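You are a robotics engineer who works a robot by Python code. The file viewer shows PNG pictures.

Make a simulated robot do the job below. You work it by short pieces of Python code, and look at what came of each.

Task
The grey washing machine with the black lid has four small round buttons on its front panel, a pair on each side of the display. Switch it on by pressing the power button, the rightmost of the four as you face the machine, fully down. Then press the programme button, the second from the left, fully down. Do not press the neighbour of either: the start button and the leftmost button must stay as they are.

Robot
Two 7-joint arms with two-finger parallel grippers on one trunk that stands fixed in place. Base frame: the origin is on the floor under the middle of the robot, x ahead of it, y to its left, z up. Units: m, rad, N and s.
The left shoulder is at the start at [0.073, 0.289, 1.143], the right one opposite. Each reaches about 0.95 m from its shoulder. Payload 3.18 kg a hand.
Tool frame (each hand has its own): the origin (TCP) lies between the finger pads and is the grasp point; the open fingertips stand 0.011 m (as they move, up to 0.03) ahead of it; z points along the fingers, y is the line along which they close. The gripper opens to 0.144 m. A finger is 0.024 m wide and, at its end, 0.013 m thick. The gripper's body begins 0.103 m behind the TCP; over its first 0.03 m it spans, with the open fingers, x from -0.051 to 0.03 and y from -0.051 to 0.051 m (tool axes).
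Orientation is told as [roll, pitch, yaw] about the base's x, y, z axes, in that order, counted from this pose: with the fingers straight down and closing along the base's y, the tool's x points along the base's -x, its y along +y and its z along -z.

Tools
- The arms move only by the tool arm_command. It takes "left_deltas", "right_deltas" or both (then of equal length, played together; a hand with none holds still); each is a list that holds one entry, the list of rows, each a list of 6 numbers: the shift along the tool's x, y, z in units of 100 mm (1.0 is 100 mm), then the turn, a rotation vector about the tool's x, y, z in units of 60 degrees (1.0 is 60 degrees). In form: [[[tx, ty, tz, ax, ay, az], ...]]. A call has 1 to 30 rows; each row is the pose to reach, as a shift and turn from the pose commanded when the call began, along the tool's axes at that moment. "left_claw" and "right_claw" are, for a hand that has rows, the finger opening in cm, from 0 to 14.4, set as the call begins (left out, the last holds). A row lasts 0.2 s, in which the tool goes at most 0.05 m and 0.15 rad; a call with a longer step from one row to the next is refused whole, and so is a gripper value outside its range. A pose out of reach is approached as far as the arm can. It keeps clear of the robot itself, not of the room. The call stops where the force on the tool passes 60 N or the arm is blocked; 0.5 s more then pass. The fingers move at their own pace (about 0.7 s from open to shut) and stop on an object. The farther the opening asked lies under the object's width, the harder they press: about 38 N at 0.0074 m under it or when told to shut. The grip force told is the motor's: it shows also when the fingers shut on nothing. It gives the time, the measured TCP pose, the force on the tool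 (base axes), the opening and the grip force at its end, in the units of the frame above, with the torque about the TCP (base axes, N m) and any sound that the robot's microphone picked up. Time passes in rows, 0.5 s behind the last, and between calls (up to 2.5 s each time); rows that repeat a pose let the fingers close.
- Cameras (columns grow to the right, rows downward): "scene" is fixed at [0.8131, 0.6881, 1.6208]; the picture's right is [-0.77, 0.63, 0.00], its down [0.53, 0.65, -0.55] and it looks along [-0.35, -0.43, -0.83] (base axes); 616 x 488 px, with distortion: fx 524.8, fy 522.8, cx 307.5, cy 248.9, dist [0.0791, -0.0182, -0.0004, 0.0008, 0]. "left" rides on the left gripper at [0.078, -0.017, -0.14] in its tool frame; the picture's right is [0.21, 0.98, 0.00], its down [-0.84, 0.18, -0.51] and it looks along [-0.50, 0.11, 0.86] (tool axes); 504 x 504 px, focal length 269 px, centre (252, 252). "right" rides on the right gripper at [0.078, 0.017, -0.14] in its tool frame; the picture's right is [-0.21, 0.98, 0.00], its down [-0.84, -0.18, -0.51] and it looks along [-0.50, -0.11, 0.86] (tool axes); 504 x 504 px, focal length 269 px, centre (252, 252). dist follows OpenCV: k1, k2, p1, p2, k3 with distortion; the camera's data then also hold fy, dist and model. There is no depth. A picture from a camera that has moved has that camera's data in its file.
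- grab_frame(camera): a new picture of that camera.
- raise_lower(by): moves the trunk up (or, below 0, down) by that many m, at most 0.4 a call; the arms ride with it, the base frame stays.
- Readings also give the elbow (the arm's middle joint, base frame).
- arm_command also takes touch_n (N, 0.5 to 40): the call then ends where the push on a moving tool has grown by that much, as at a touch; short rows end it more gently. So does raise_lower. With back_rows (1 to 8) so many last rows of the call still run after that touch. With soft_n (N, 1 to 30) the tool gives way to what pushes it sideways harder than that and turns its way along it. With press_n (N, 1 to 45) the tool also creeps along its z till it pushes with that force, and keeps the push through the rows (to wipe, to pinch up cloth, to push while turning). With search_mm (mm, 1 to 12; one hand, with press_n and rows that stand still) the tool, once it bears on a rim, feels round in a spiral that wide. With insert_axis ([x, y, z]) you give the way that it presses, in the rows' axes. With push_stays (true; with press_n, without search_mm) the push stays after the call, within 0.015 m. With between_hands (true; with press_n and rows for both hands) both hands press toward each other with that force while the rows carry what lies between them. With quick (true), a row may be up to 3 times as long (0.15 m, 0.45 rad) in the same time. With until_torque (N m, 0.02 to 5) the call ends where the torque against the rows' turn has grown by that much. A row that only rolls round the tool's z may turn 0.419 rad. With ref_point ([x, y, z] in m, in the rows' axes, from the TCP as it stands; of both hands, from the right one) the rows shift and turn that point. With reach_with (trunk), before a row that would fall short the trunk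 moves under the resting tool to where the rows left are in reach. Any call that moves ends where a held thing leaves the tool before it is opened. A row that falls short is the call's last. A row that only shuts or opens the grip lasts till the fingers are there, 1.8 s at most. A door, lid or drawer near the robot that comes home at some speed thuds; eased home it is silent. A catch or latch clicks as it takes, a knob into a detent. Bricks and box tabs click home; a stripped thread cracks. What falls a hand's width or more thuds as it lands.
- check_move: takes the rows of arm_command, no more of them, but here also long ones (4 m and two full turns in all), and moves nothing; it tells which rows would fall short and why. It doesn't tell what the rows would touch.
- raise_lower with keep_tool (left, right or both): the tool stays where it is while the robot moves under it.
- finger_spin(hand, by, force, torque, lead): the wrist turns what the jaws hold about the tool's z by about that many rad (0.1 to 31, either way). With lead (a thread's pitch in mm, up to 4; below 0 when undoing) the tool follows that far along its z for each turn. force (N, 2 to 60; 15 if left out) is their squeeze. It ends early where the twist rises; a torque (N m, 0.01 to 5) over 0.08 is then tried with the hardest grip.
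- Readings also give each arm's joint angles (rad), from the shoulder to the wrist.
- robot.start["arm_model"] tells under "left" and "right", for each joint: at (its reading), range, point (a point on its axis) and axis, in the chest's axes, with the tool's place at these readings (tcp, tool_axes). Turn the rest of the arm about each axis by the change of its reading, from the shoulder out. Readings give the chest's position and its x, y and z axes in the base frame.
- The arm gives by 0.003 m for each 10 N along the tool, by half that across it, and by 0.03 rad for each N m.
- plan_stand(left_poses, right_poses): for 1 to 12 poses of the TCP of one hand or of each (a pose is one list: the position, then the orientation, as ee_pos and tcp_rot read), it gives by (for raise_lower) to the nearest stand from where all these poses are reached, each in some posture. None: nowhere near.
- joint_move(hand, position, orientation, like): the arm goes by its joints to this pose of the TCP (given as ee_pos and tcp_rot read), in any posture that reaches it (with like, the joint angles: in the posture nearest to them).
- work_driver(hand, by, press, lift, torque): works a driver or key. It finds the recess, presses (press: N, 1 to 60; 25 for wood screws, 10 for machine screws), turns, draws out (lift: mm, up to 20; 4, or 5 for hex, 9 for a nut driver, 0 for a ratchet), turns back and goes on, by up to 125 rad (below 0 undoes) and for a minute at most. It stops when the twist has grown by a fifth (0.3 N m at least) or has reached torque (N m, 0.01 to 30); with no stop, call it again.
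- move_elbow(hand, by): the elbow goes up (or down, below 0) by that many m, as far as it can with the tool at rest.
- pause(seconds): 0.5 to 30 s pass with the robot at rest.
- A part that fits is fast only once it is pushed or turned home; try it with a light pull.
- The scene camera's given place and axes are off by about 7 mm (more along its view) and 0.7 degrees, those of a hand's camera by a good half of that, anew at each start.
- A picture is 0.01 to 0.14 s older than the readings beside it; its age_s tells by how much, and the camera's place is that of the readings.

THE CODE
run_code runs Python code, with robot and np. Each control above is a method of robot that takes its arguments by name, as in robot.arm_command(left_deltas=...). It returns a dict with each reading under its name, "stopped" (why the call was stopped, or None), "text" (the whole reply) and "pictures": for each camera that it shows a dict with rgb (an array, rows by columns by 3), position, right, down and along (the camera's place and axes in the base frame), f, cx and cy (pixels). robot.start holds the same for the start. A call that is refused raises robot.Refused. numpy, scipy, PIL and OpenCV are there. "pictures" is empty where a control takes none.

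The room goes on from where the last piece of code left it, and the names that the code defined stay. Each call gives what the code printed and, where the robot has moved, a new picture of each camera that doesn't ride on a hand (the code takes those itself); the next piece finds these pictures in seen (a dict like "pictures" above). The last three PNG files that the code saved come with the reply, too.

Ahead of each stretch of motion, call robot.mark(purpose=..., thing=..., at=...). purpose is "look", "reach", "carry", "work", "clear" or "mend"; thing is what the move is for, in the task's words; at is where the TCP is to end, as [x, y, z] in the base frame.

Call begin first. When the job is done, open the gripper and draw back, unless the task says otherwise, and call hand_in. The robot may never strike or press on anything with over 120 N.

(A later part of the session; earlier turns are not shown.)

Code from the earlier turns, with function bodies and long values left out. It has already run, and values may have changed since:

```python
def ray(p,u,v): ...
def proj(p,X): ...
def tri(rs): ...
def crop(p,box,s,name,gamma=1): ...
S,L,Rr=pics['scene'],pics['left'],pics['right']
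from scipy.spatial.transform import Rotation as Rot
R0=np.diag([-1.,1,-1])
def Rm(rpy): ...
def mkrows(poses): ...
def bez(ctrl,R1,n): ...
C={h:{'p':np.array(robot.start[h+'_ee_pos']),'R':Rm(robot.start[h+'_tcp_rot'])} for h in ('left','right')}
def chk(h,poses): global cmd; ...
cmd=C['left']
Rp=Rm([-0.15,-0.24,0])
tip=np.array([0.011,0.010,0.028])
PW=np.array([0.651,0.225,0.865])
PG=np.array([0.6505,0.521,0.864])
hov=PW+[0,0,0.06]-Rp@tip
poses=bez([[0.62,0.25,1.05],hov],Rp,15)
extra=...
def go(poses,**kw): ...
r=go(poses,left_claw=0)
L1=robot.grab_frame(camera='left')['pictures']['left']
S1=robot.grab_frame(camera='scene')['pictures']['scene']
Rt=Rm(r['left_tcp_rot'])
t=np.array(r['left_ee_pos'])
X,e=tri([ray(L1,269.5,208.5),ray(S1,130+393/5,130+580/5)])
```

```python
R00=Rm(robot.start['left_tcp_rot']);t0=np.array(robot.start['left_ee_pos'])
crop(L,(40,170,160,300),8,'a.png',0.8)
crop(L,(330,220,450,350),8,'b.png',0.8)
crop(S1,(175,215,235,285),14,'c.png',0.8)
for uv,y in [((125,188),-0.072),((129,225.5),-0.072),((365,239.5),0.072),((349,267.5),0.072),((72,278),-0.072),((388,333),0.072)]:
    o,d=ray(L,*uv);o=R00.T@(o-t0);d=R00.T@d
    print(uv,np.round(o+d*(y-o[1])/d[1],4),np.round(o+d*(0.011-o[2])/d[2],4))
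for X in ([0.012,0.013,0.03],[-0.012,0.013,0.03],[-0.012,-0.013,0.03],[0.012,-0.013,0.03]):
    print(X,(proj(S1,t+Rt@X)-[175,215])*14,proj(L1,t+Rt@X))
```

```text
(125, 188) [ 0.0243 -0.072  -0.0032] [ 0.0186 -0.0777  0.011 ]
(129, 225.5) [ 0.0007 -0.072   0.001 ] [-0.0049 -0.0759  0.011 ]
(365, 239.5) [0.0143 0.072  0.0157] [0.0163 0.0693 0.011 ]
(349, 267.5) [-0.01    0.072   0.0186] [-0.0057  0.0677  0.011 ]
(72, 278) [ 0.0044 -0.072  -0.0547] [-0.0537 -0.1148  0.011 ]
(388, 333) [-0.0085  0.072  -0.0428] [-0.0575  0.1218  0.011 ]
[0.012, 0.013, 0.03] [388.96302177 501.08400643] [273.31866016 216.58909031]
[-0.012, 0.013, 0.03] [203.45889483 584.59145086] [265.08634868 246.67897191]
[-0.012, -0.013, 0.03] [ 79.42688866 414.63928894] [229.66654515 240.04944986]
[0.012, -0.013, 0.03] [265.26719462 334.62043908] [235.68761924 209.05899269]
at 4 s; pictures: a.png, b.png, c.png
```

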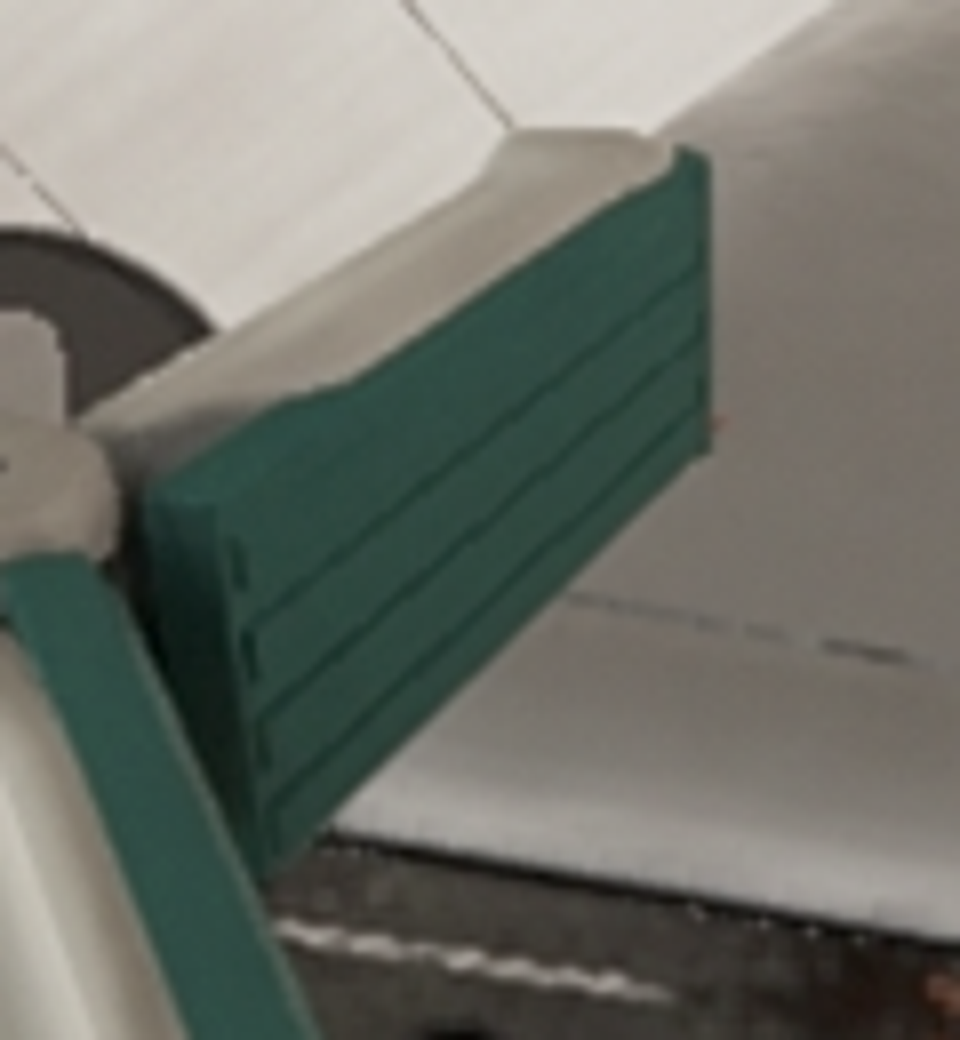

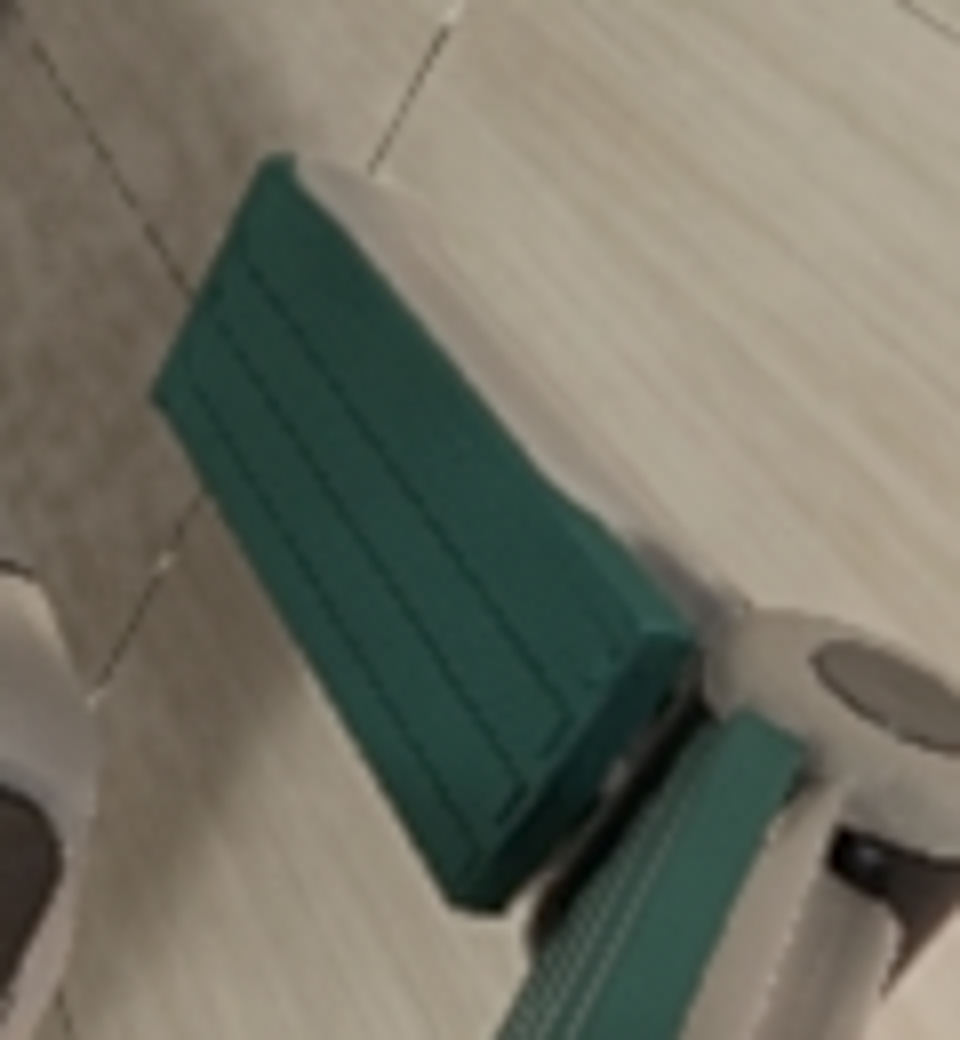

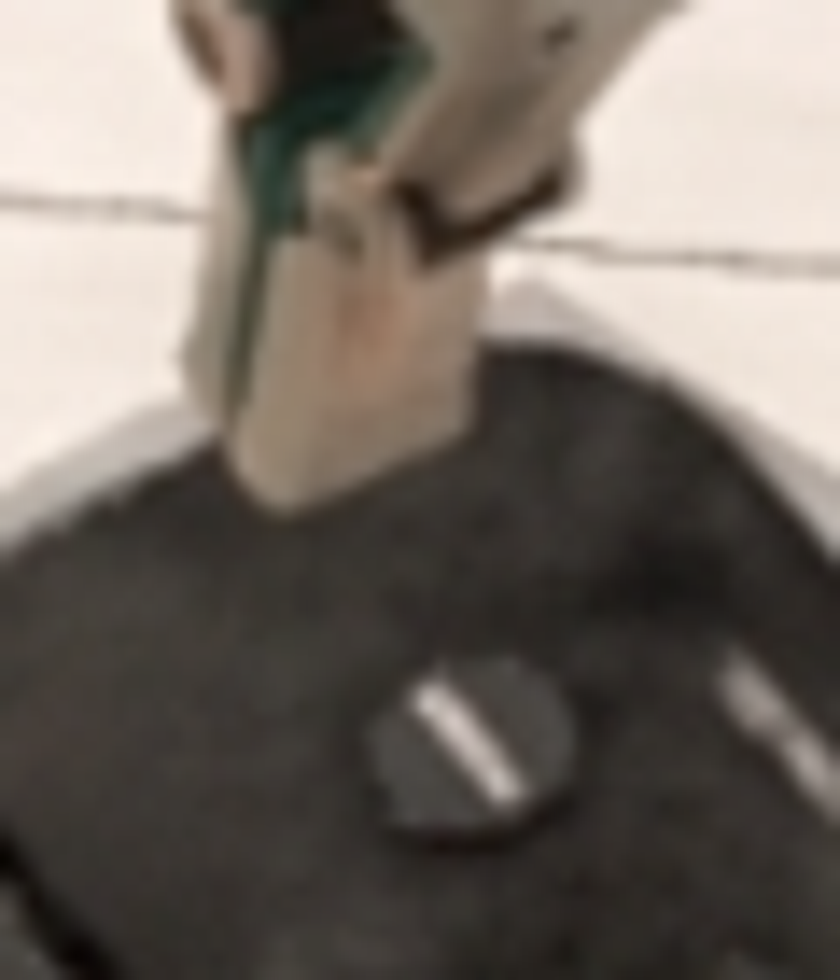

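```python
from scipy.optimize import least_squares
def adj(p,e):
    B=np.array([p['right'],p['down'],p['along']]).T
    B2=B@Rot.from_rotvec(e[3:]).as_matrix()
    q=dict(p);q['position']=p['position']+B@e[:3];q['right'],q['down'],q['along']=B2.T
    return q
obs={'power':[('S',S,(175+469/14,215+745/14)),('L',L1,(220+432/8,150+227/8)),('R',Rr,(377.4,266.9))],
'start':[('S',S,(227,290.2)),('L',L,(97.8,306.9)),('L',L1,(220+929/8,150+362/8))],
'prog':[('S',S,(323.6,405.2)),('L',L,(244.8,330.5))],
'level':[('S',S,(349.6,435.8)),('L',L,(275.6,335.7))],
'd1':[('S',S,(260,319.8)),('L',L,(145.8,308.4)),('L',L1,(429,205.7))],
'd2':[('S',S,(249.6,326.8)),('L',L,(144.8,317.6)),('L',L1,(414.5,226.5))],
'd3':[('S',S,(298.6,365.8)),('L',L,(204.6,318.8))],
'd4':[('S',S,(288,373.4)),('L',L,(203.6,327))],
'o1':[('S',S,(374.25,449.5)),('L',L,(296.2,331.4))],
'o3':[('S',S,(358.25,464.25)),('L',L,(291.6,343.6))]}
def fit():
    names=list(obs)
    X0=np.array([tri([ray(p,*uv) for _,p,uv in obs[n]])[0] for n in names])
    def res(x):
        E={'S':x[0:6],'L':x[6:12],'R':x[12:18]};w,zo,zc,dd=x[18:22];X=x[22:].reshape(-1,3)
        o=[E['S']/[.004,.004,.007,.007,.007,.007],E['L']/[.0025,.0025,.004,.004,.004,.004],E['R']/[.0025,.0025,.004,.004,.004,.004],
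           [(w-.0115)/.0007,(zo-.011)/.001,(zc-.029)/.002,(dd-.002)/.002]]
        for n,P in zip(names,X):
            for c,p,uv in obs[n]: o.append((proj(adj(p,E[c]),P)-uv)/0.6)
        for P,uv in [([w,-.072,zo],(128.5,189.4)),([-w,-.072,zo],(128.9,226.5)),([w,.072,zo],(363.3,239.8)),([-w,.072,zo],(348.9,269.5))]:
            o.append((proj(adj(L,E['L']),t0+R00@P)-uv)/1.5)
        for P,uv in [([w,0,zc],(251.9,205.6)),([.012,.013,zc-dd],(270.2,210.9)),([.012,-.013,zc-dd],(232.5,204))]:
            o.append((proj(adj(L1,E['L']),t1+R1@P)-uv)/1.5)
        for P,uv in [([.012,.013,zc-dd],(175+472/14,215+432/14)),([-.012,.013,zc-dd],(175+285/14,215+522/14)),([-.012,-.013,zc-dd],(175+178/14,215+365/14))]:
            o.append((proj(adj(S1,E['S']),t1+R1@P)-uv)/1.0)
        return np.concatenate([np.ravel(a) for a in o])
    s=least_squares(res,np.r_[np.zeros(18),.0115,.011,.029,.002,X0.ravel()],x_scale=0.001)
    cov=np.linalg.inv(s.jac.T@s.jac);sd=np.sqrt(np.diag(cov))
    print('cost',s.cost,len(s.fun),np.abs(s.fun).max());print(np.round(s.x[:18].reshape(3,6),4),np.round(s.x[18:22],4))
    for i,n in enumerate(names): print(n,np.round(s.x[22+3*i:25+3*i],4),np.round(sd[22+3*i:25+3*i],4))
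    return s.x,dict(zip(names,s.x[22:].reshape(-1,3)))
t1,R1=t.copy(),Rt.copy()
xs,PT=fit()
```

```text
cost 11.545263621843793 90 2.317846566313984
[[-0.0031  0.0013 -0.0021 -0.0045 -0.0066  0.0017]
 [ 0.0021  0.0039  0.0025 -0.0061  0.0027 -0.0093]
 [-0.0003 -0.0006  0.0004  0.0006 -0.0003 -0.0003]] [0.0118 0.011  0.0286 0.0026]
power [0.6606 0.2253 0.8639] [0.001  0.0006 0.002 ]
start [0.6606 0.2799 0.8637] [0.0009 0.0007 0.0018]
prog [0.6597 0.5241 0.8647] [0.0016 0.0012 0.0025]
level [0.6592 0.579  0.8659] [0.0017 0.0013 0.0026]
d1 [0.65   0.3552 0.8598] [0.0008 0.0009 0.0017]
d2 [0.6705 0.355  0.8619] [0.0009 0.0009 0.0017]
d3 [0.6503 0.4538 0.8614] [0.0014 0.0011 0.0023]
d4 [0.6699 0.4538 0.8618] [0.0014 0.0011 0.0023]
o1 [0.6444 0.6127 0.8625] [0.0018 0.0015 0.0027]
o3 [0.6743 0.6131 0.8641] [0.0019 0.0014 0.0027]
at 4 s; pictures: none, as the robot has not moved
```

```python
tip=np.array([0.010,0.005,0.0285])
PW=PT['power'].copy();PG=PT['prog'].copy()
off=t1-cmd['p'];print('offset',off)
pre=PW+[0,0,0.011]-Rp@tip-off*[1,1,0]
poses=bez([[pre[0],pre[1],cmd['p'][2]-0.015],pre],Rp,5)
print(robot.check_move(left_deltas=[mkrows(poses+[(pre-[0,0,0.03],Rp)])])['text'])
robot.mark(purpose='reach',thing='power button',at=[float(x) for x in pre])
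r=go(poses)
L2=robot.grab_frame(camera='left')['pictures']['left']
S2=robot.grab_frame(camera='scene')['pictures']['scene']
t2=np.array(r['left_ee_pos']);R2=Rm(r['left_tcp_rot'])
print('tip',t2+R2@tip,'pred',proj(adj(L2,xs[6:12]),PW),proj(adj(L2,xs[6:12]),PT['start']))
crop(L2,(200,140,380,280),6,'l.png',0.7)
crop(S2,(170,220,250,310),11,'s.png',0.8)
```

```text
offset [0.00135144 0.00100344 0.00014166]
every row is in reach
clock: 5.2
left_ee_pos: [0.6623, 0.2237, 0.9051]
left_tcp_rot: [-0.148, -0.236, 0.004]
left_ft_force: [0.1, -0.4, -0.6]
left_wrist_torque: [0.02, -0.04, -0.01]
left_width: 0.0002
left_grip_force: 29.5
left_joint angles: [-1.033, 2.541, 0.934, 1.604, 2.142, -1.089, 1.143]
left_elbow: [0.3667, 0.4736, 1.2575]
right_ee_pos: [0.4882, 0.0752, 1.0505]
right_tcp_rot: [0.0, -0.001, -0.002]
right_ft_force: [0.6, 0.7, 0.1]
right_wrist_torque: [-0.01, 0.0, 0.01]
right_width: 0.1436
right_grip_force: 0.1
right_joint angles: [2.094, -0.017, -1.642, 1.405, -1.761, 1.904, -2.347]
right_elbow: [0.4061, -0.2519, 1.2884]
left joints allow a turn about the tool's z of: [4.189, -1.92]
trunk travel left (down, up): [-0.225, 0.144]
chest position: [0.0524, 0.0003, 1.1457]
chest axes: [[0.9941, 0.0, -0.1083], [0.0, 1.0, 0.0], [0.1083, 0.0, 0.9941]]
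tip [0.65933753 0.22443088 0.8746379 ] pred [261.73794471 202.80015574] [337.54179728 223.23908305]
at 5 s; pictures: scene, l.png, s.png
```

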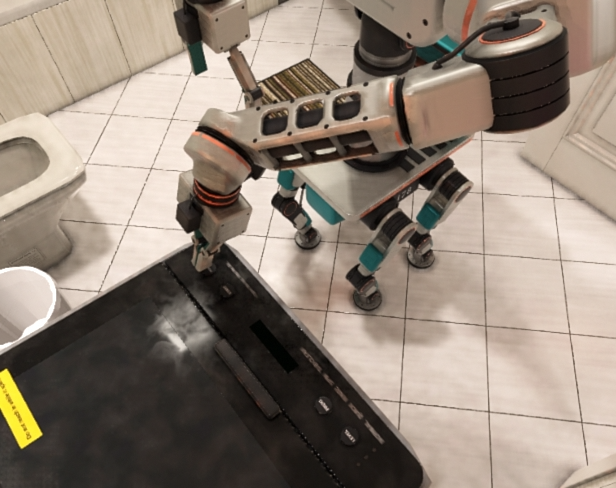

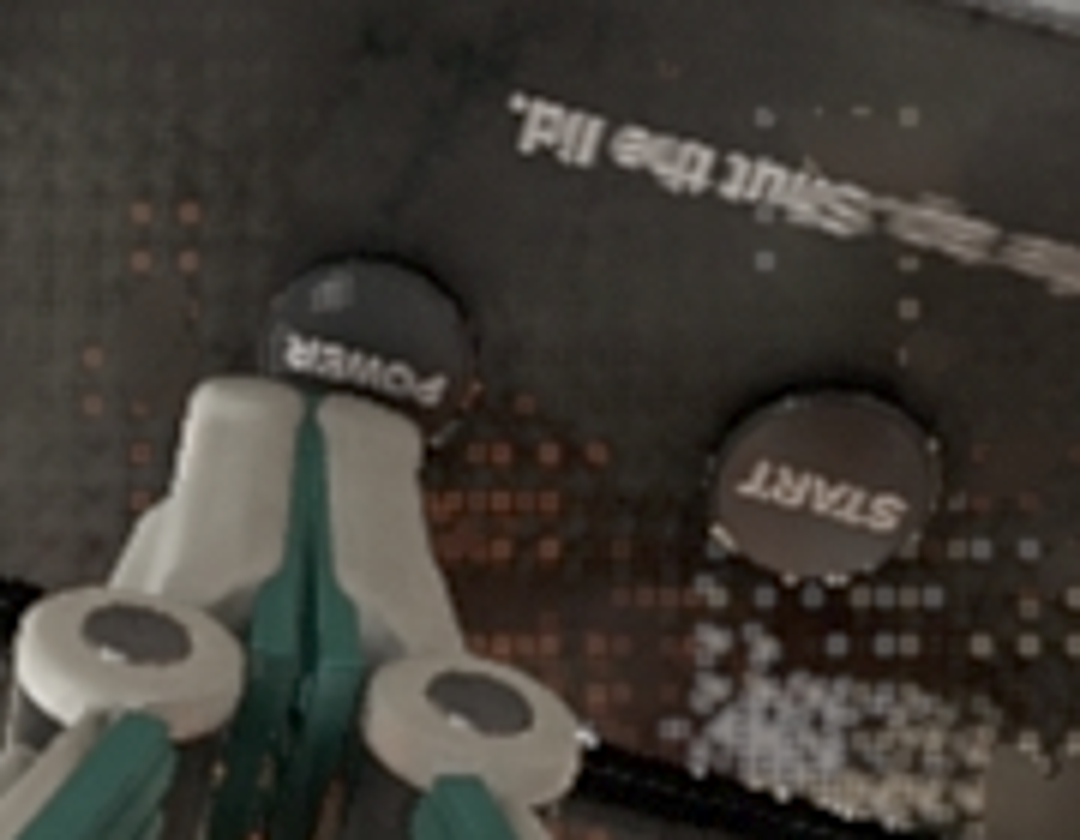

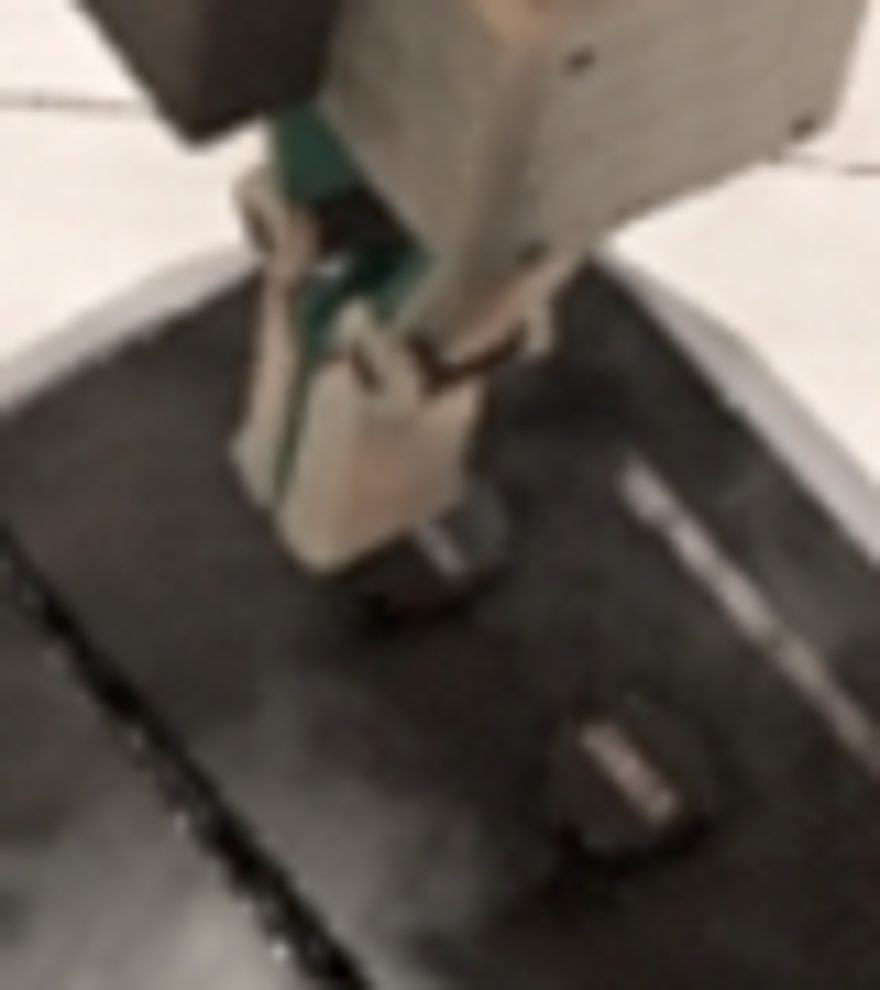

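```python
p0=cmd['p'].copy()
ds=np.r_[0.003,0.006,0.008,np.arange(0.0095,0.0265,0.0015)]
poses=[(p0-[0,0,d],Rp) for d in ds]
robot.mark(purpose='work',thing='power button',at=[float(x) for x in t2-[0,0,0.014]])
r=go(poses,touch_n=12)
print(r['stopped'])
L3=robot.grab_frame(camera='left')['pictures']['left']
S3=robot.grab_frame(camera='scene')['pictures']['scene']
t3=np.array(r['left_ee_pos']);R3=Rm(r['left_tcp_rot'])
print('tip',t3+R3@tip)
crop(L3,(0,0,504,504),2,'a.png',0.8)
crop(L3,(200,150,380,290),6,'l.png',0.7)
crop(S3,(170,220,380,460),4,'s.png',0.8)
```

```text
clock: 8.5
left_ee_pos: [0.6611, 0.2237, 0.8908]
left_tcp_rot: [-0.148, -0.238, 0.004]
left_ft_force: [1.2, 0.2, 2.4]
left_wrist_torque: [0.03, 0.03, -0.02]
left_width: 0.0002
left_grip_force: 29.7
left_joint angles: [-1.052, 2.548, 0.918, 1.604, 2.115, -1.056, 1.141]
left_elbow: [0.3712, 0.4718, 1.2513]
right_ee_pos: [0.4879, 0.0752, 1.0505]
right_tcp_rot: [0.0, -0.001, -0.002]
right_ft_force: [0.5, -0.7, -1.0]
right_wrist_torque: [-0.04, 0.01, 0.01]
right_width: 0.1436
right_grip_force: 0.0
right_joint angles: [2.096, -0.017, -1.642, 1.405, -1.761, 1.904, -2.347]
right_elbow: [0.4061, -0.2519, 1.2884]
left joints allow a turn about the tool's z of: [4.189, -1.745]
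trunk travel left (down, up): [-0.227, 0.143]
chest position: [0.0522, 0.0003, 1.1455]
chest axes: [[0.9941, 0.0, -0.1083], [0.0, 1.0, 0.0], [0.1083, 0.0, 0.9941]]
heard: click
stopped in row 14 (left hand): the force on the tool changed by as much as was asked; the commanded pose now lies on the row's line, as far along as the tool got
stopped in row 14 (left hand): the force on the tool changed by as much as was asked; the commanded pose now lies on the row's line, as far along as the tool got
tip [0.65819845 0.22443112 0.86033204]
at 9 s; pictures: scene, a.png, l.png, s.png
```

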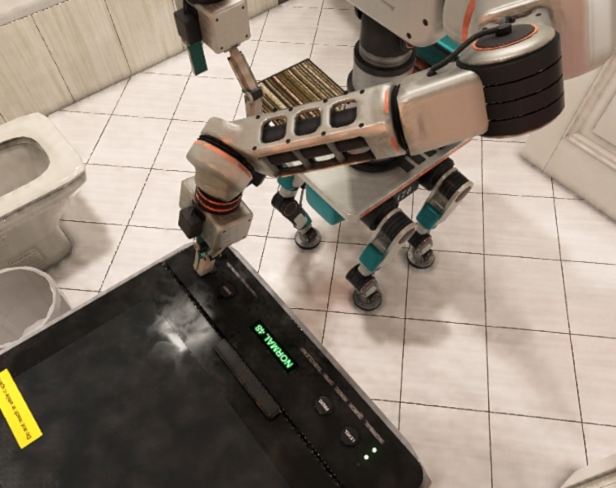

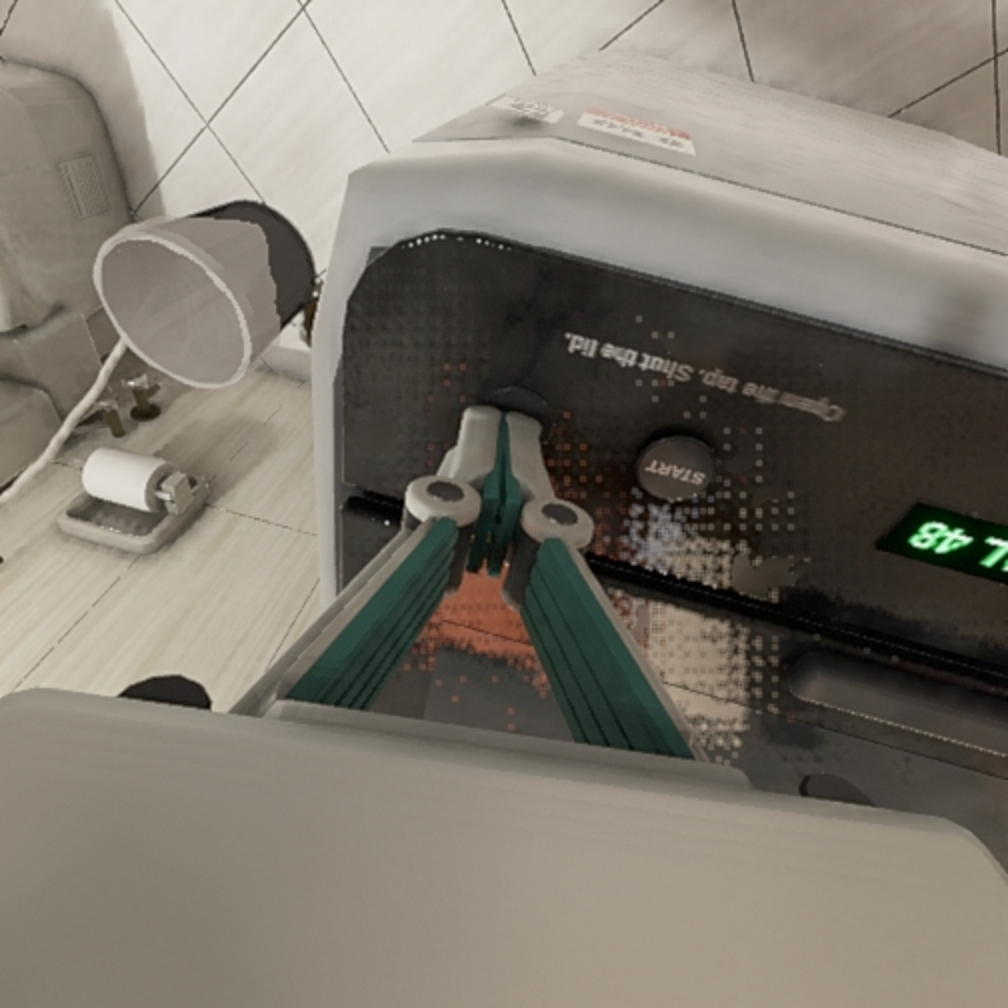

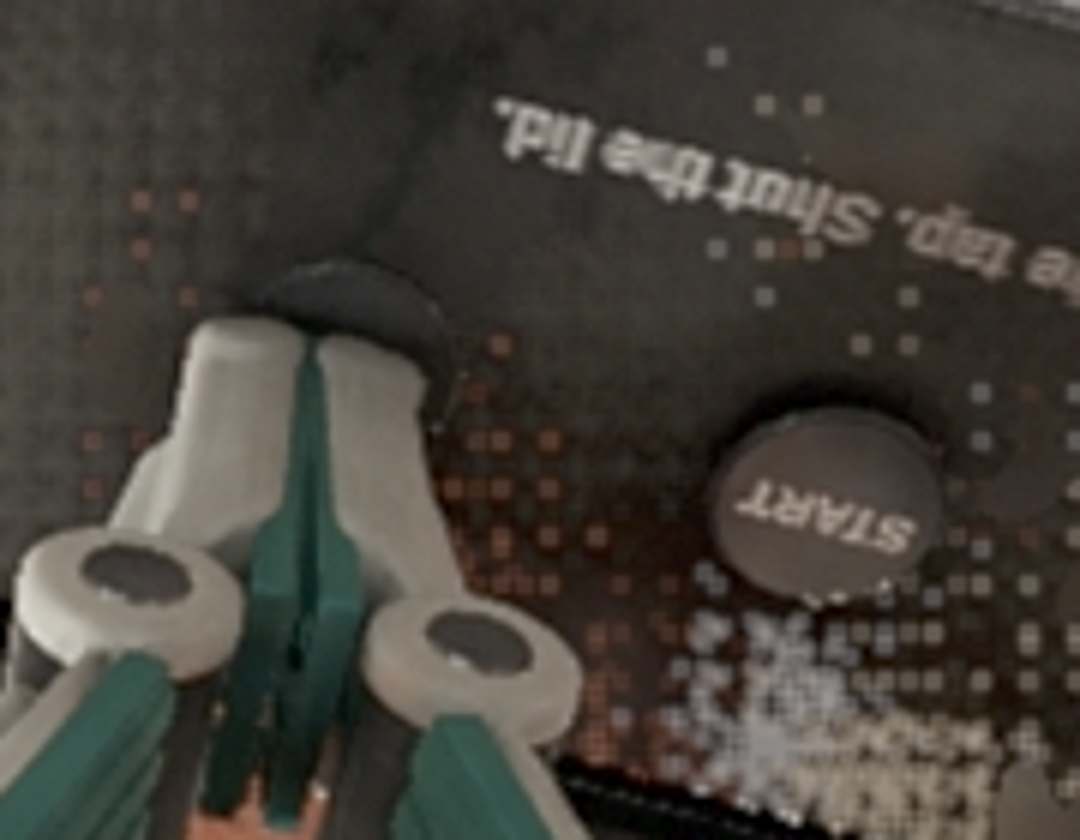

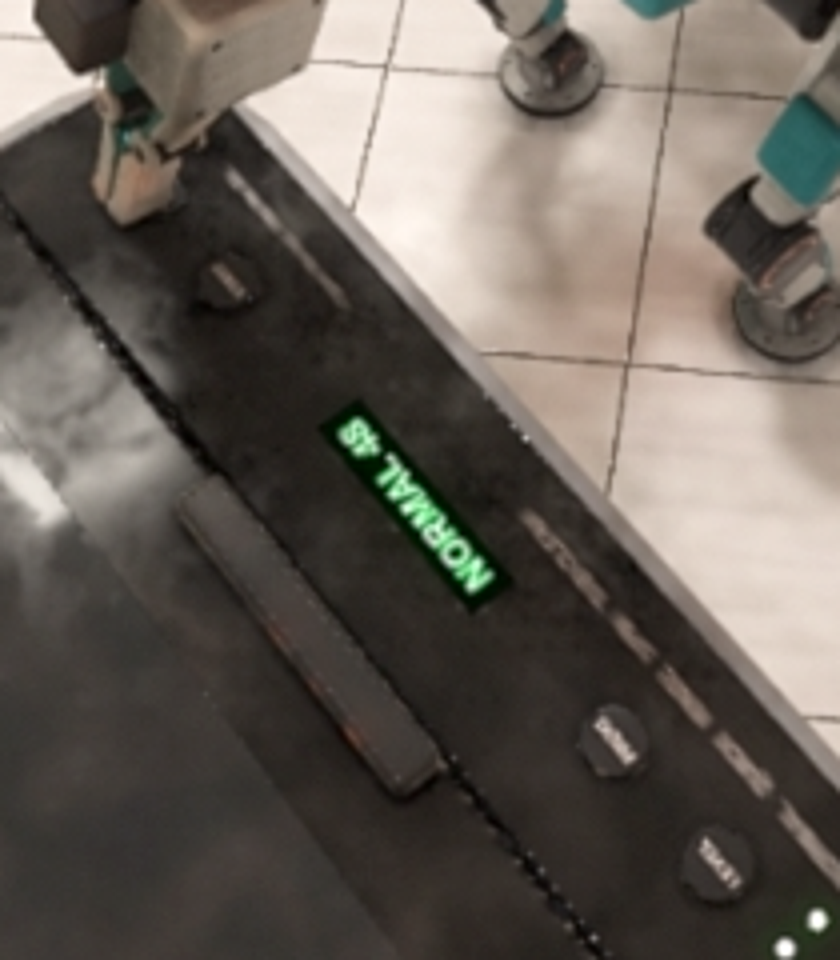

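```python
cmd['p']=p0-[0,0,t2[2]-t3[2]+0.0005]
pre=PG+[0,0,0.012]-Rp@tip
poses=bez([cmd['p']+[0,0,0.085],pre+[0,0,0.07],pre],Rp,14)
print(np.round([p for p,_ in poses],3))
c=robot.check_move(left_deltas=[mkrows(poses+[(pre-[0,0,0.03],Rp)])])['text'];print(c)
if 'every row is in reach' in c:
    robot.mark(purpose='reach',thing='programme button',at=[float(x) for x in pre])
    r=go(poses)
    L4=robot.grab_frame(camera='left')['pictures']['left']
    S4=robot.grab_frame(camera='scene')['pictures']['scene']
    t4=np.array(r['left_ee_pos']);R4=Rm(r['left_tcp_rot'])
    print('tip',t4+R4@tip,'pred',proj(adj(L4,xs[6:12]),PG),proj(adj(L4,xs[6:12]),PT['level']))
    crop(L4,(0,0,504,504),2,'a.png',0.8)
    crop(L4,(200,140,380,280),6,'l.png',0.7)
    crop(S4,(170,220,400,480),4,'s.png',0.8)
```

```text
[[0.662 0.224 0.895]
 [0.662 0.228 0.907]
 [0.662 0.241 0.923]
 [0.662 0.265 0.936]
 [0.662 0.296 0.947]
 [0.662 0.331 0.954]
 [0.662 0.37  0.957]
 [0.662 0.408 0.957]
 [0.662 0.444 0.953]
 [0.663 0.476 0.946]
 [0.663 0.502 0.936]
 [0.663 0.518 0.923]
 [0.663 0.523 0.911]
 [0.663 0.523 0.907]]
every row is in reach
clock: 11.8
left_ee_pos: [0.6636, 0.5229, 0.9068]
left_tcp_rot: [-0.151, -0.241, 0.001]
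left_ft_force: [0.4, -0.7, 0.3]
left_wrist_torque: [0.0, 0.01, -0.02]
left_width: 0.0002
left_grip_force: 30.3
left_joint angles: [-0.995, 2.147, 0.815, 1.29, 2.391, -1.239, 0.433]
left_elbow: [0.2777, 0.5813, 1.223]
right_ee_pos: [0.4883, 0.0752, 1.05]
right_tcp_rot: [0.0, -0.001, -0.002]
right_ft_force: [0.4, -0.2, 1.0]
right_wrist_torque: [0.0, 0.0, 0.0]
right_width: 0.1436
right_grip_force: 0.0
right_joint angles: [2.094, -0.017, -1.642, 1.405, -1.761, 1.904, -2.347]
right_elbow: [0.4061, -0.2519, 1.2884]
left joints allow a turn about the tool's z of: [3.491, -2.793]
trunk travel left (down, up): [-0.227, 0.143]
chest position: [0.0524, 0.0003, 1.1457]
chest axes: [[0.9941, 0.0, -0.1082], [0.0, 1.0, 0.0], [0.1082, 0.0, 0.9941]]
tip [0.66079267 0.52355313 0.87632145] pred [262.54017877 200.518275  ] [340.36107879 221.95743934]
at 12 s; pictures: scene, a.png, l.png, s.png
```

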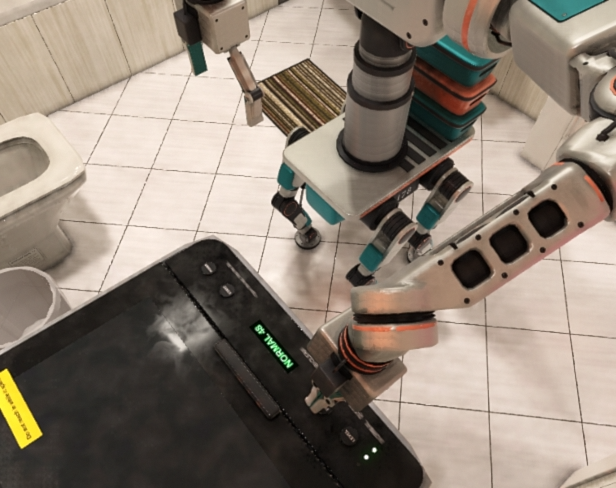

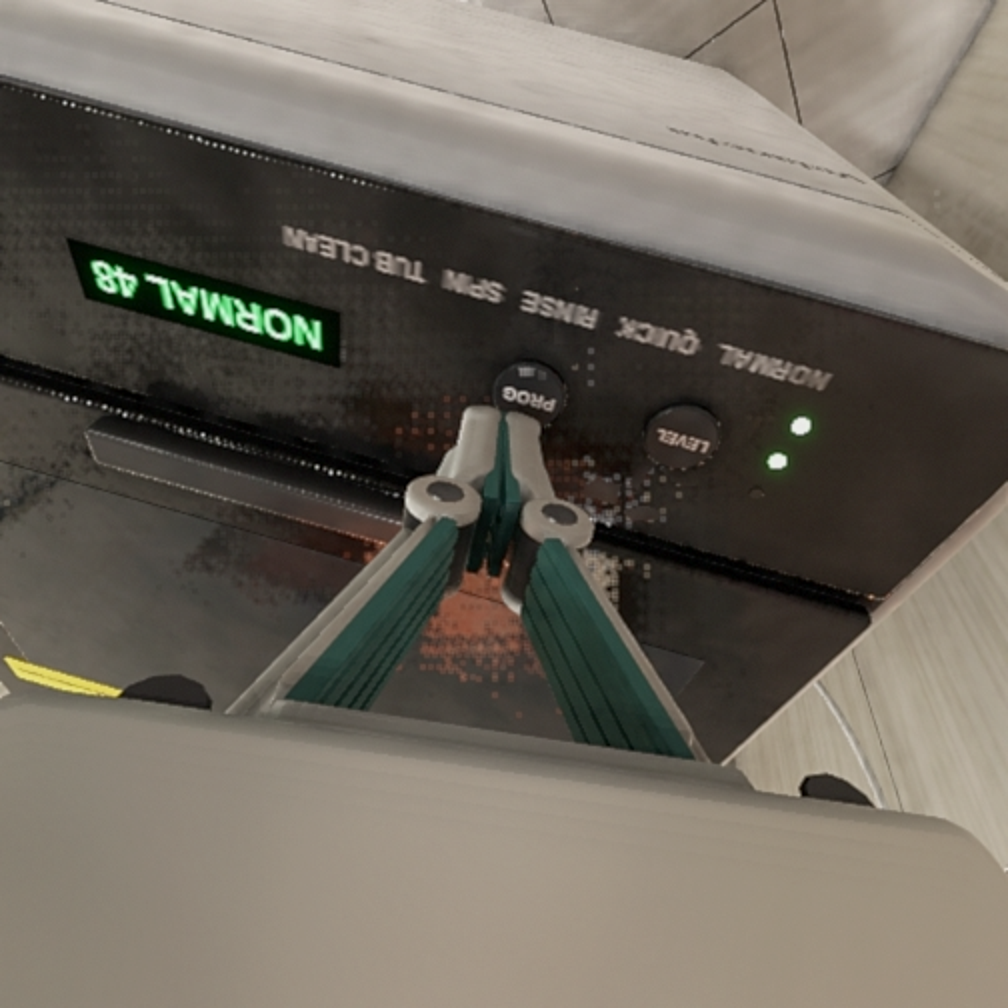

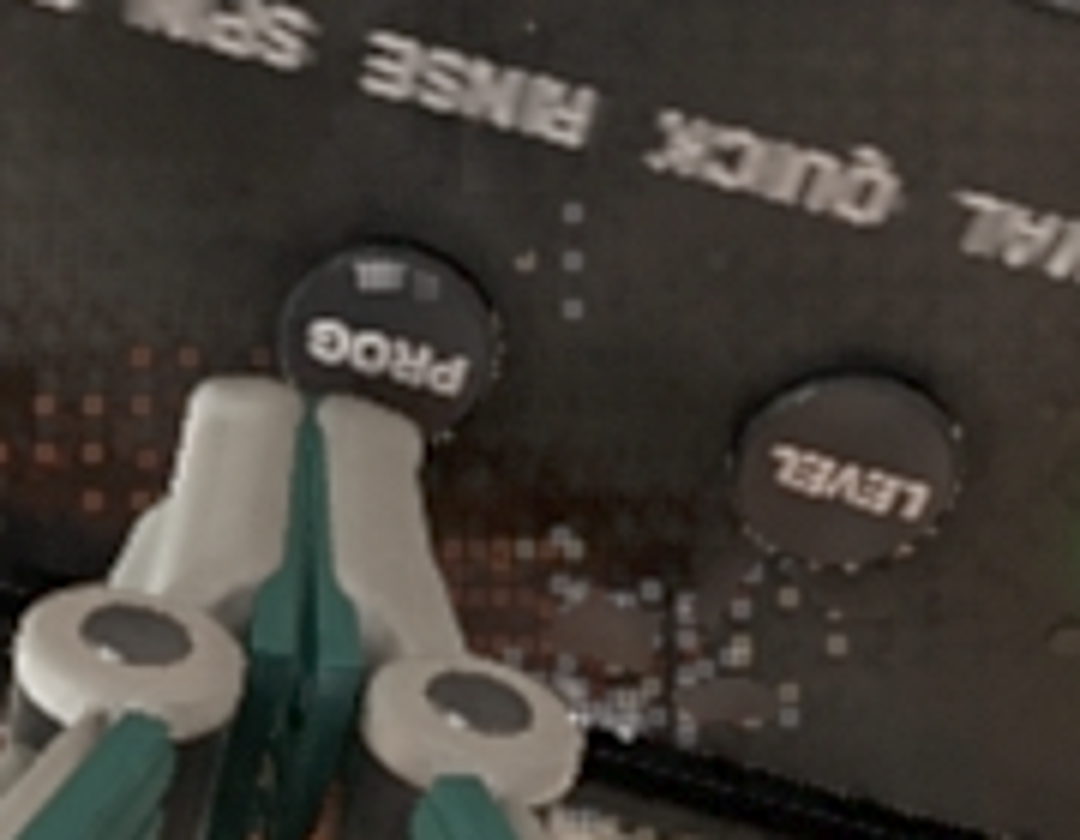

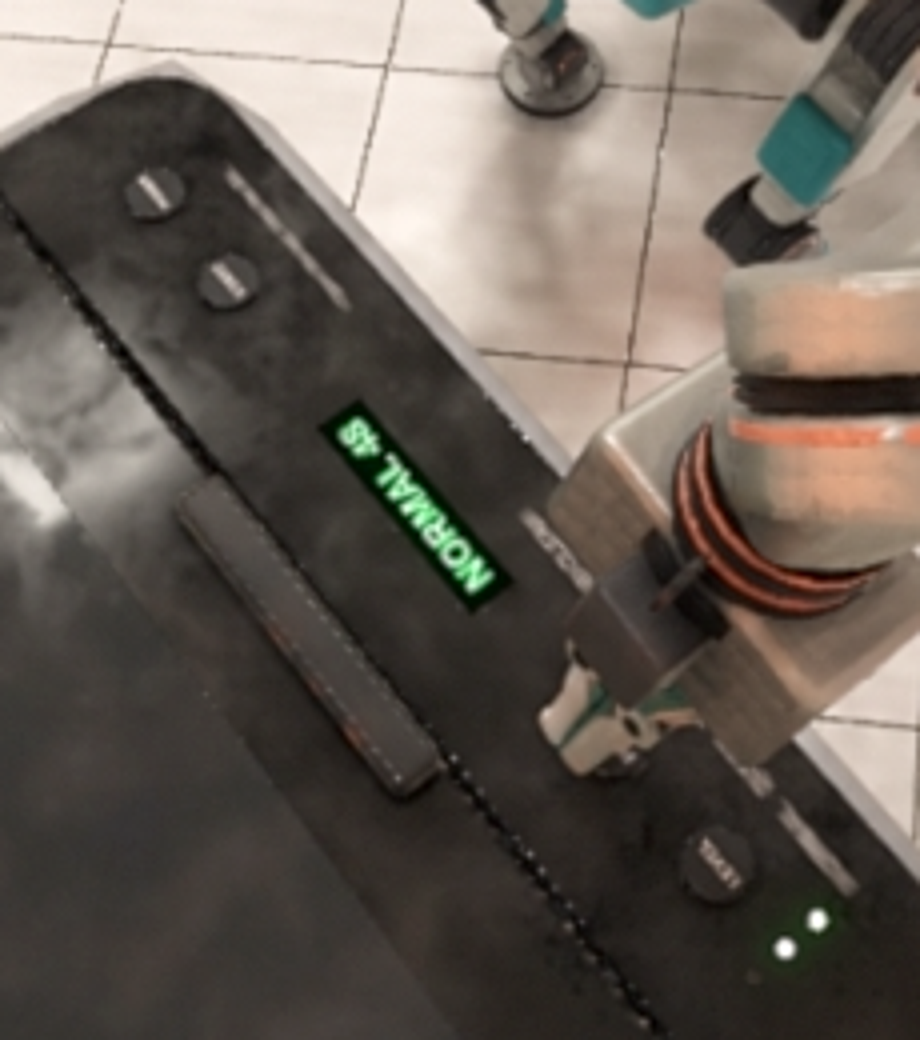

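```python
p0=cmd['p'].copy()
corr=np.array([-0.001,0.002,0])
ds=np.r_[0.003,0.006,0.009,np.arange(0.0105,0.030,0.0015)]
poses=[(p0-[0,0,d]+corr*min(1,d/0.006),Rp) for d in ds]
robot.mark(purpose='work',thing='programme button',at=[float(x) for x in t4+corr-[0,0,0.016]])
r=go(poses,touch_n=12)
L5=robot.grab_frame(camera='left')['pictures']['left']
t5=np.array(r['left_ee_pos']);R5=Rm(r['left_tcp_rot'])
print('tip',t5+R5@tip)
crop(L5,(0,0,504,504),2,'a.png',0.8)
crop(L5,(200,150,380,290),6,'l.png',0.7)
```

```text
clock: 15.0
left_ee_pos: [0.6604, 0.5265, 0.8905]
left_tcp_rot: [-0.148, -0.237, 0.004]
left_ft_force: [-2.1, -1.4, 3.6]
left_wrist_torque: [-0.01, 0.08, 0.02]
left_width: 0.0002
left_grip_force: 29.2
left_joint angles: [-1.019, 2.142, 0.806, 1.29, 2.379, -1.206, 0.412]
left_elbow: [0.2777, 0.5819, 1.2155]
right_ee_pos: [0.4879, 0.075, 1.0501]
right_tcp_rot: [0.0, -0.001, -0.002]
right_ft_force: [0.6, 0.4, 0.0]
right_wrist_torque: [-0.02, 0.05, -0.03]
right_width: 0.1442
right_grip_force: 0.0
right_joint angles: [2.094, -0.017, -1.642, 1.405, -1.761, 1.904, -2.347]
right_elbow: [0.4061, -0.2519, 1.2884]
left joints allow a turn about the tool's z of: [3.491, -2.967]
trunk travel left (down, up): [-0.227, 0.143]
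chest position: [0.052, 0.0, 1.1457]
chest axes: [[0.9942, 0.0, -0.108], [0.0, 1.0, 0.0003], [0.108, -0.0002, 0.9942]]
heard: click
stopped in row 13 (left hand): the force on the tool changed by as much as was asked; the commanded pose now lies on the row's line, as far along as the tool got
tip [0.65746799 0.527231   0.86003496]
at 15 s; pictures: scene, a.png, l.png
```

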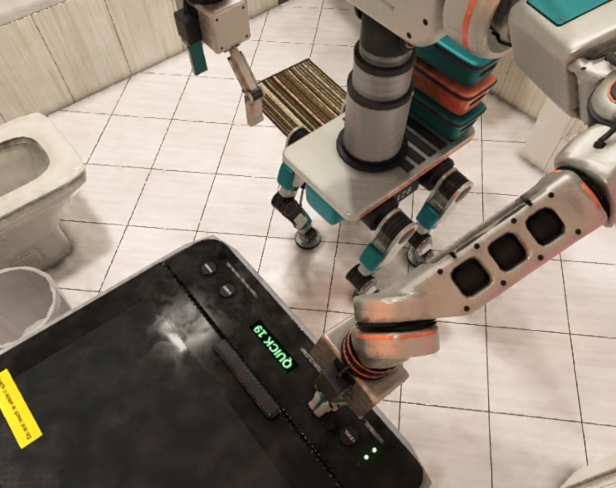

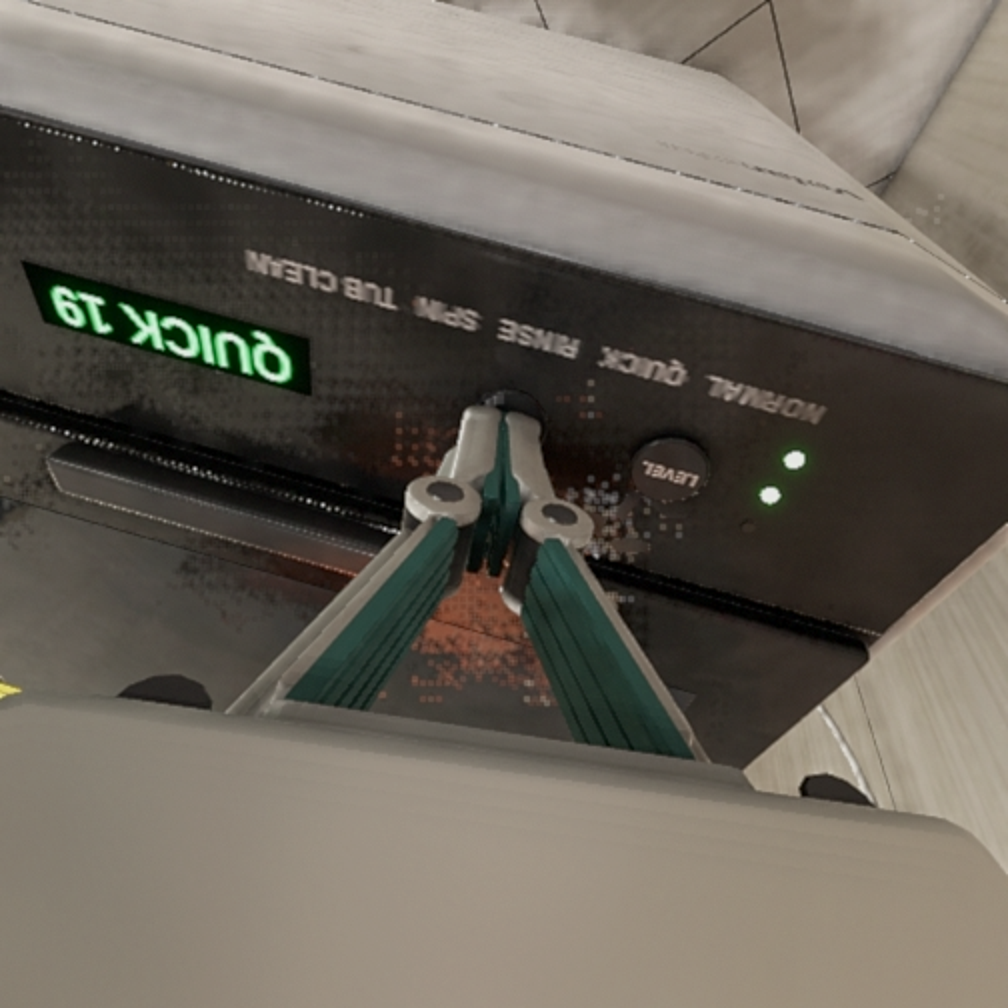

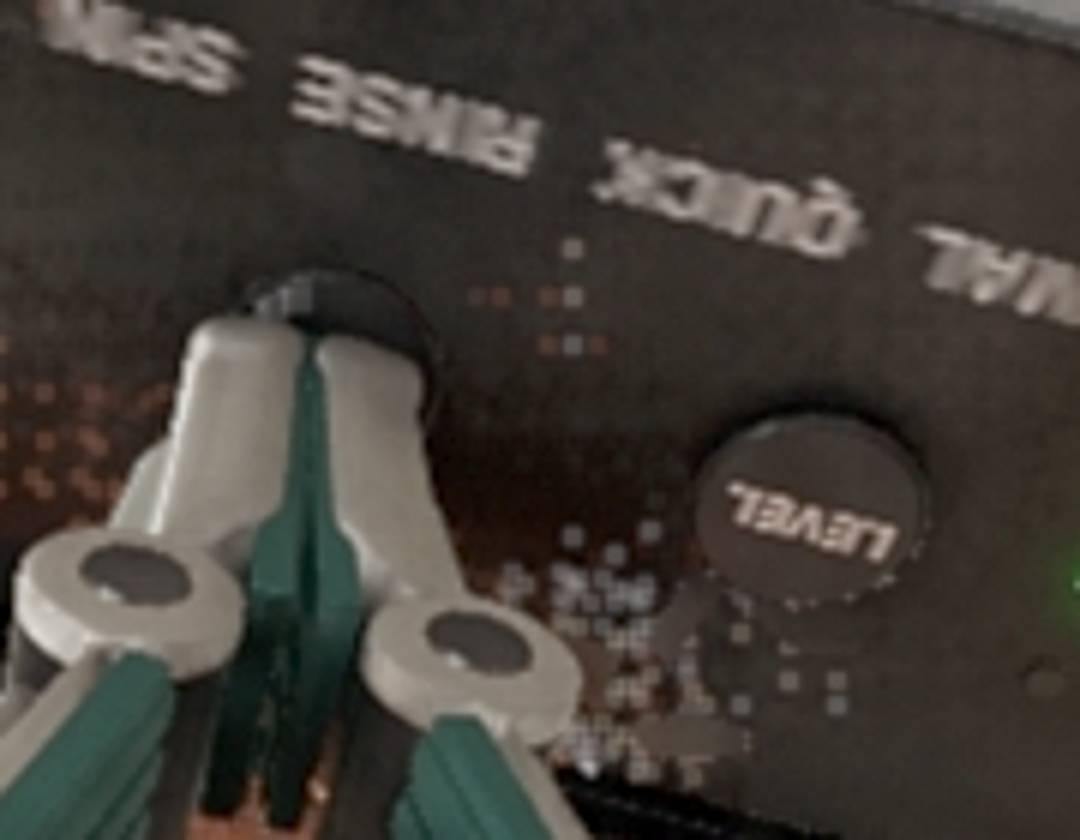

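```python
cmd['p']=p0+corr-[0,0,t4[2]-t5[2]+0.0005]
b=cmd['p'].copy()
end=np.array([0.50,0.50,1.05])
robot.mark(purpose='clear',thing='programme button',at=[float(x) for x in end])
up=[(b+[0,0,0.008],Rp),(b+[-0.001,0,0.028],Rp),(b+[-0.007,-0.001,0.056],Rp)]
r=go(up)
if r['stopped'] is None:
    poses=bez([cmd['p']+[-0.03,-0.005,0.08],end],R0,8)
    c=robot.check_move(left_deltas=[mkrows(poses)])['text'];print(c)
    if 'every row is in reach' in c: r=go(poses,left_claw=14.4)
S6=robot.grab_frame(camera='scene')['pictures']['scene']
L6=robot.grab_frame(camera='left')['pictures']['left']
crop(S6,(170,220,400,480),4,'s.png',0.8)
crop(L6,(0,0,504,504),2,'a.png',0.8)
```

```text
clock: 16.2
left_ee_pos: [0.6549, 0.5262, 0.9437]
left_tcp_rot: [-0.148, -0.239, 0.004]
left_ft_force: [1.0, 0.4, 0.2]
left_wrist_torque: [-0.01, 0.01, -0.03]
left_width: 0.0002
left_grip_force: 30.2
left_joint angles: [-0.901, 2.129, 0.791, 1.316, 2.419, -1.319, 0.471]
left_elbow: [0.2643, 0.589, 1.2402]
right_ee_pos: [0.49, 0.0761, 1.0486]
right_tcp_rot: [0.0, 0.001, -0.002]
right_ft_force: [0.4, 0.3, 0.3]
right_wrist_torque: [0.04, -0.01, 0.02]
right_width: 0.1435
right_grip_force: 0.1
right_joint angles: [2.094, -0.017, -1.642, 1.405, -1.761, 1.904, -2.347]
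right_elbow: [0.4061, -0.2519, 1.2884]
left joints allow a turn about the tool's z of: [3.491, -2.793]
trunk travel left (down, up): [-0.227, 0.143]
chest position: [0.0527, 0.0004, 1.1457]
chest axes: [[0.9941, 0.0, -0.1086], [0.0, 1.0, -0.0001], [0.1086, 0.0001, 0.9941]]
every row is in reach
clock: 18.4
left_ee_pos: [0.4998, 0.5001, 1.0488]
left_tcp_rot: [-0.003, -0.001, -0.002]
left_ft_force: [0.0, 0.9, 0.5]
left_wrist_torque: [-0.02, -0.01, 0.0]
left_width: 0.144
left_grip_force: 0.1
left_joint angles: [-0.365, 2.047, 0.571, 1.731, 2.592, -1.878, 0.995]
left_elbow: [0.1795, 0.6015, 1.2949]
right_ee_pos: [0.4898, 0.076, 1.0486]
right_tcp_rot: [0.0, 0.001, -0.002]
right_ft_force: [0.5, 0.3, 0.8]
right_wrist_torque: [0.01, 0.0, -0.02]
right_width: 0.1435
right_grip_force: 0.1
right_joint angles: [2.093, -0.017, -1.642, 1.405, -1.761, 1.902, -2.347]
right_elbow: [0.4061, -0.2519, 1.2884]
left joints allow a turn about the tool's z of: [4.363, -2.443]
trunk travel left (down, up): [-0.227, 0.143]
chest position: [0.0524, 0.0003, 1.146]
chest axes: [[0.9942, 0.0, -0.1079], [0.0, 1.0, 0.0], [0.1079, 0.0, 0.9942]]
at 18 s; pictures: scene, s.png, a.png
```

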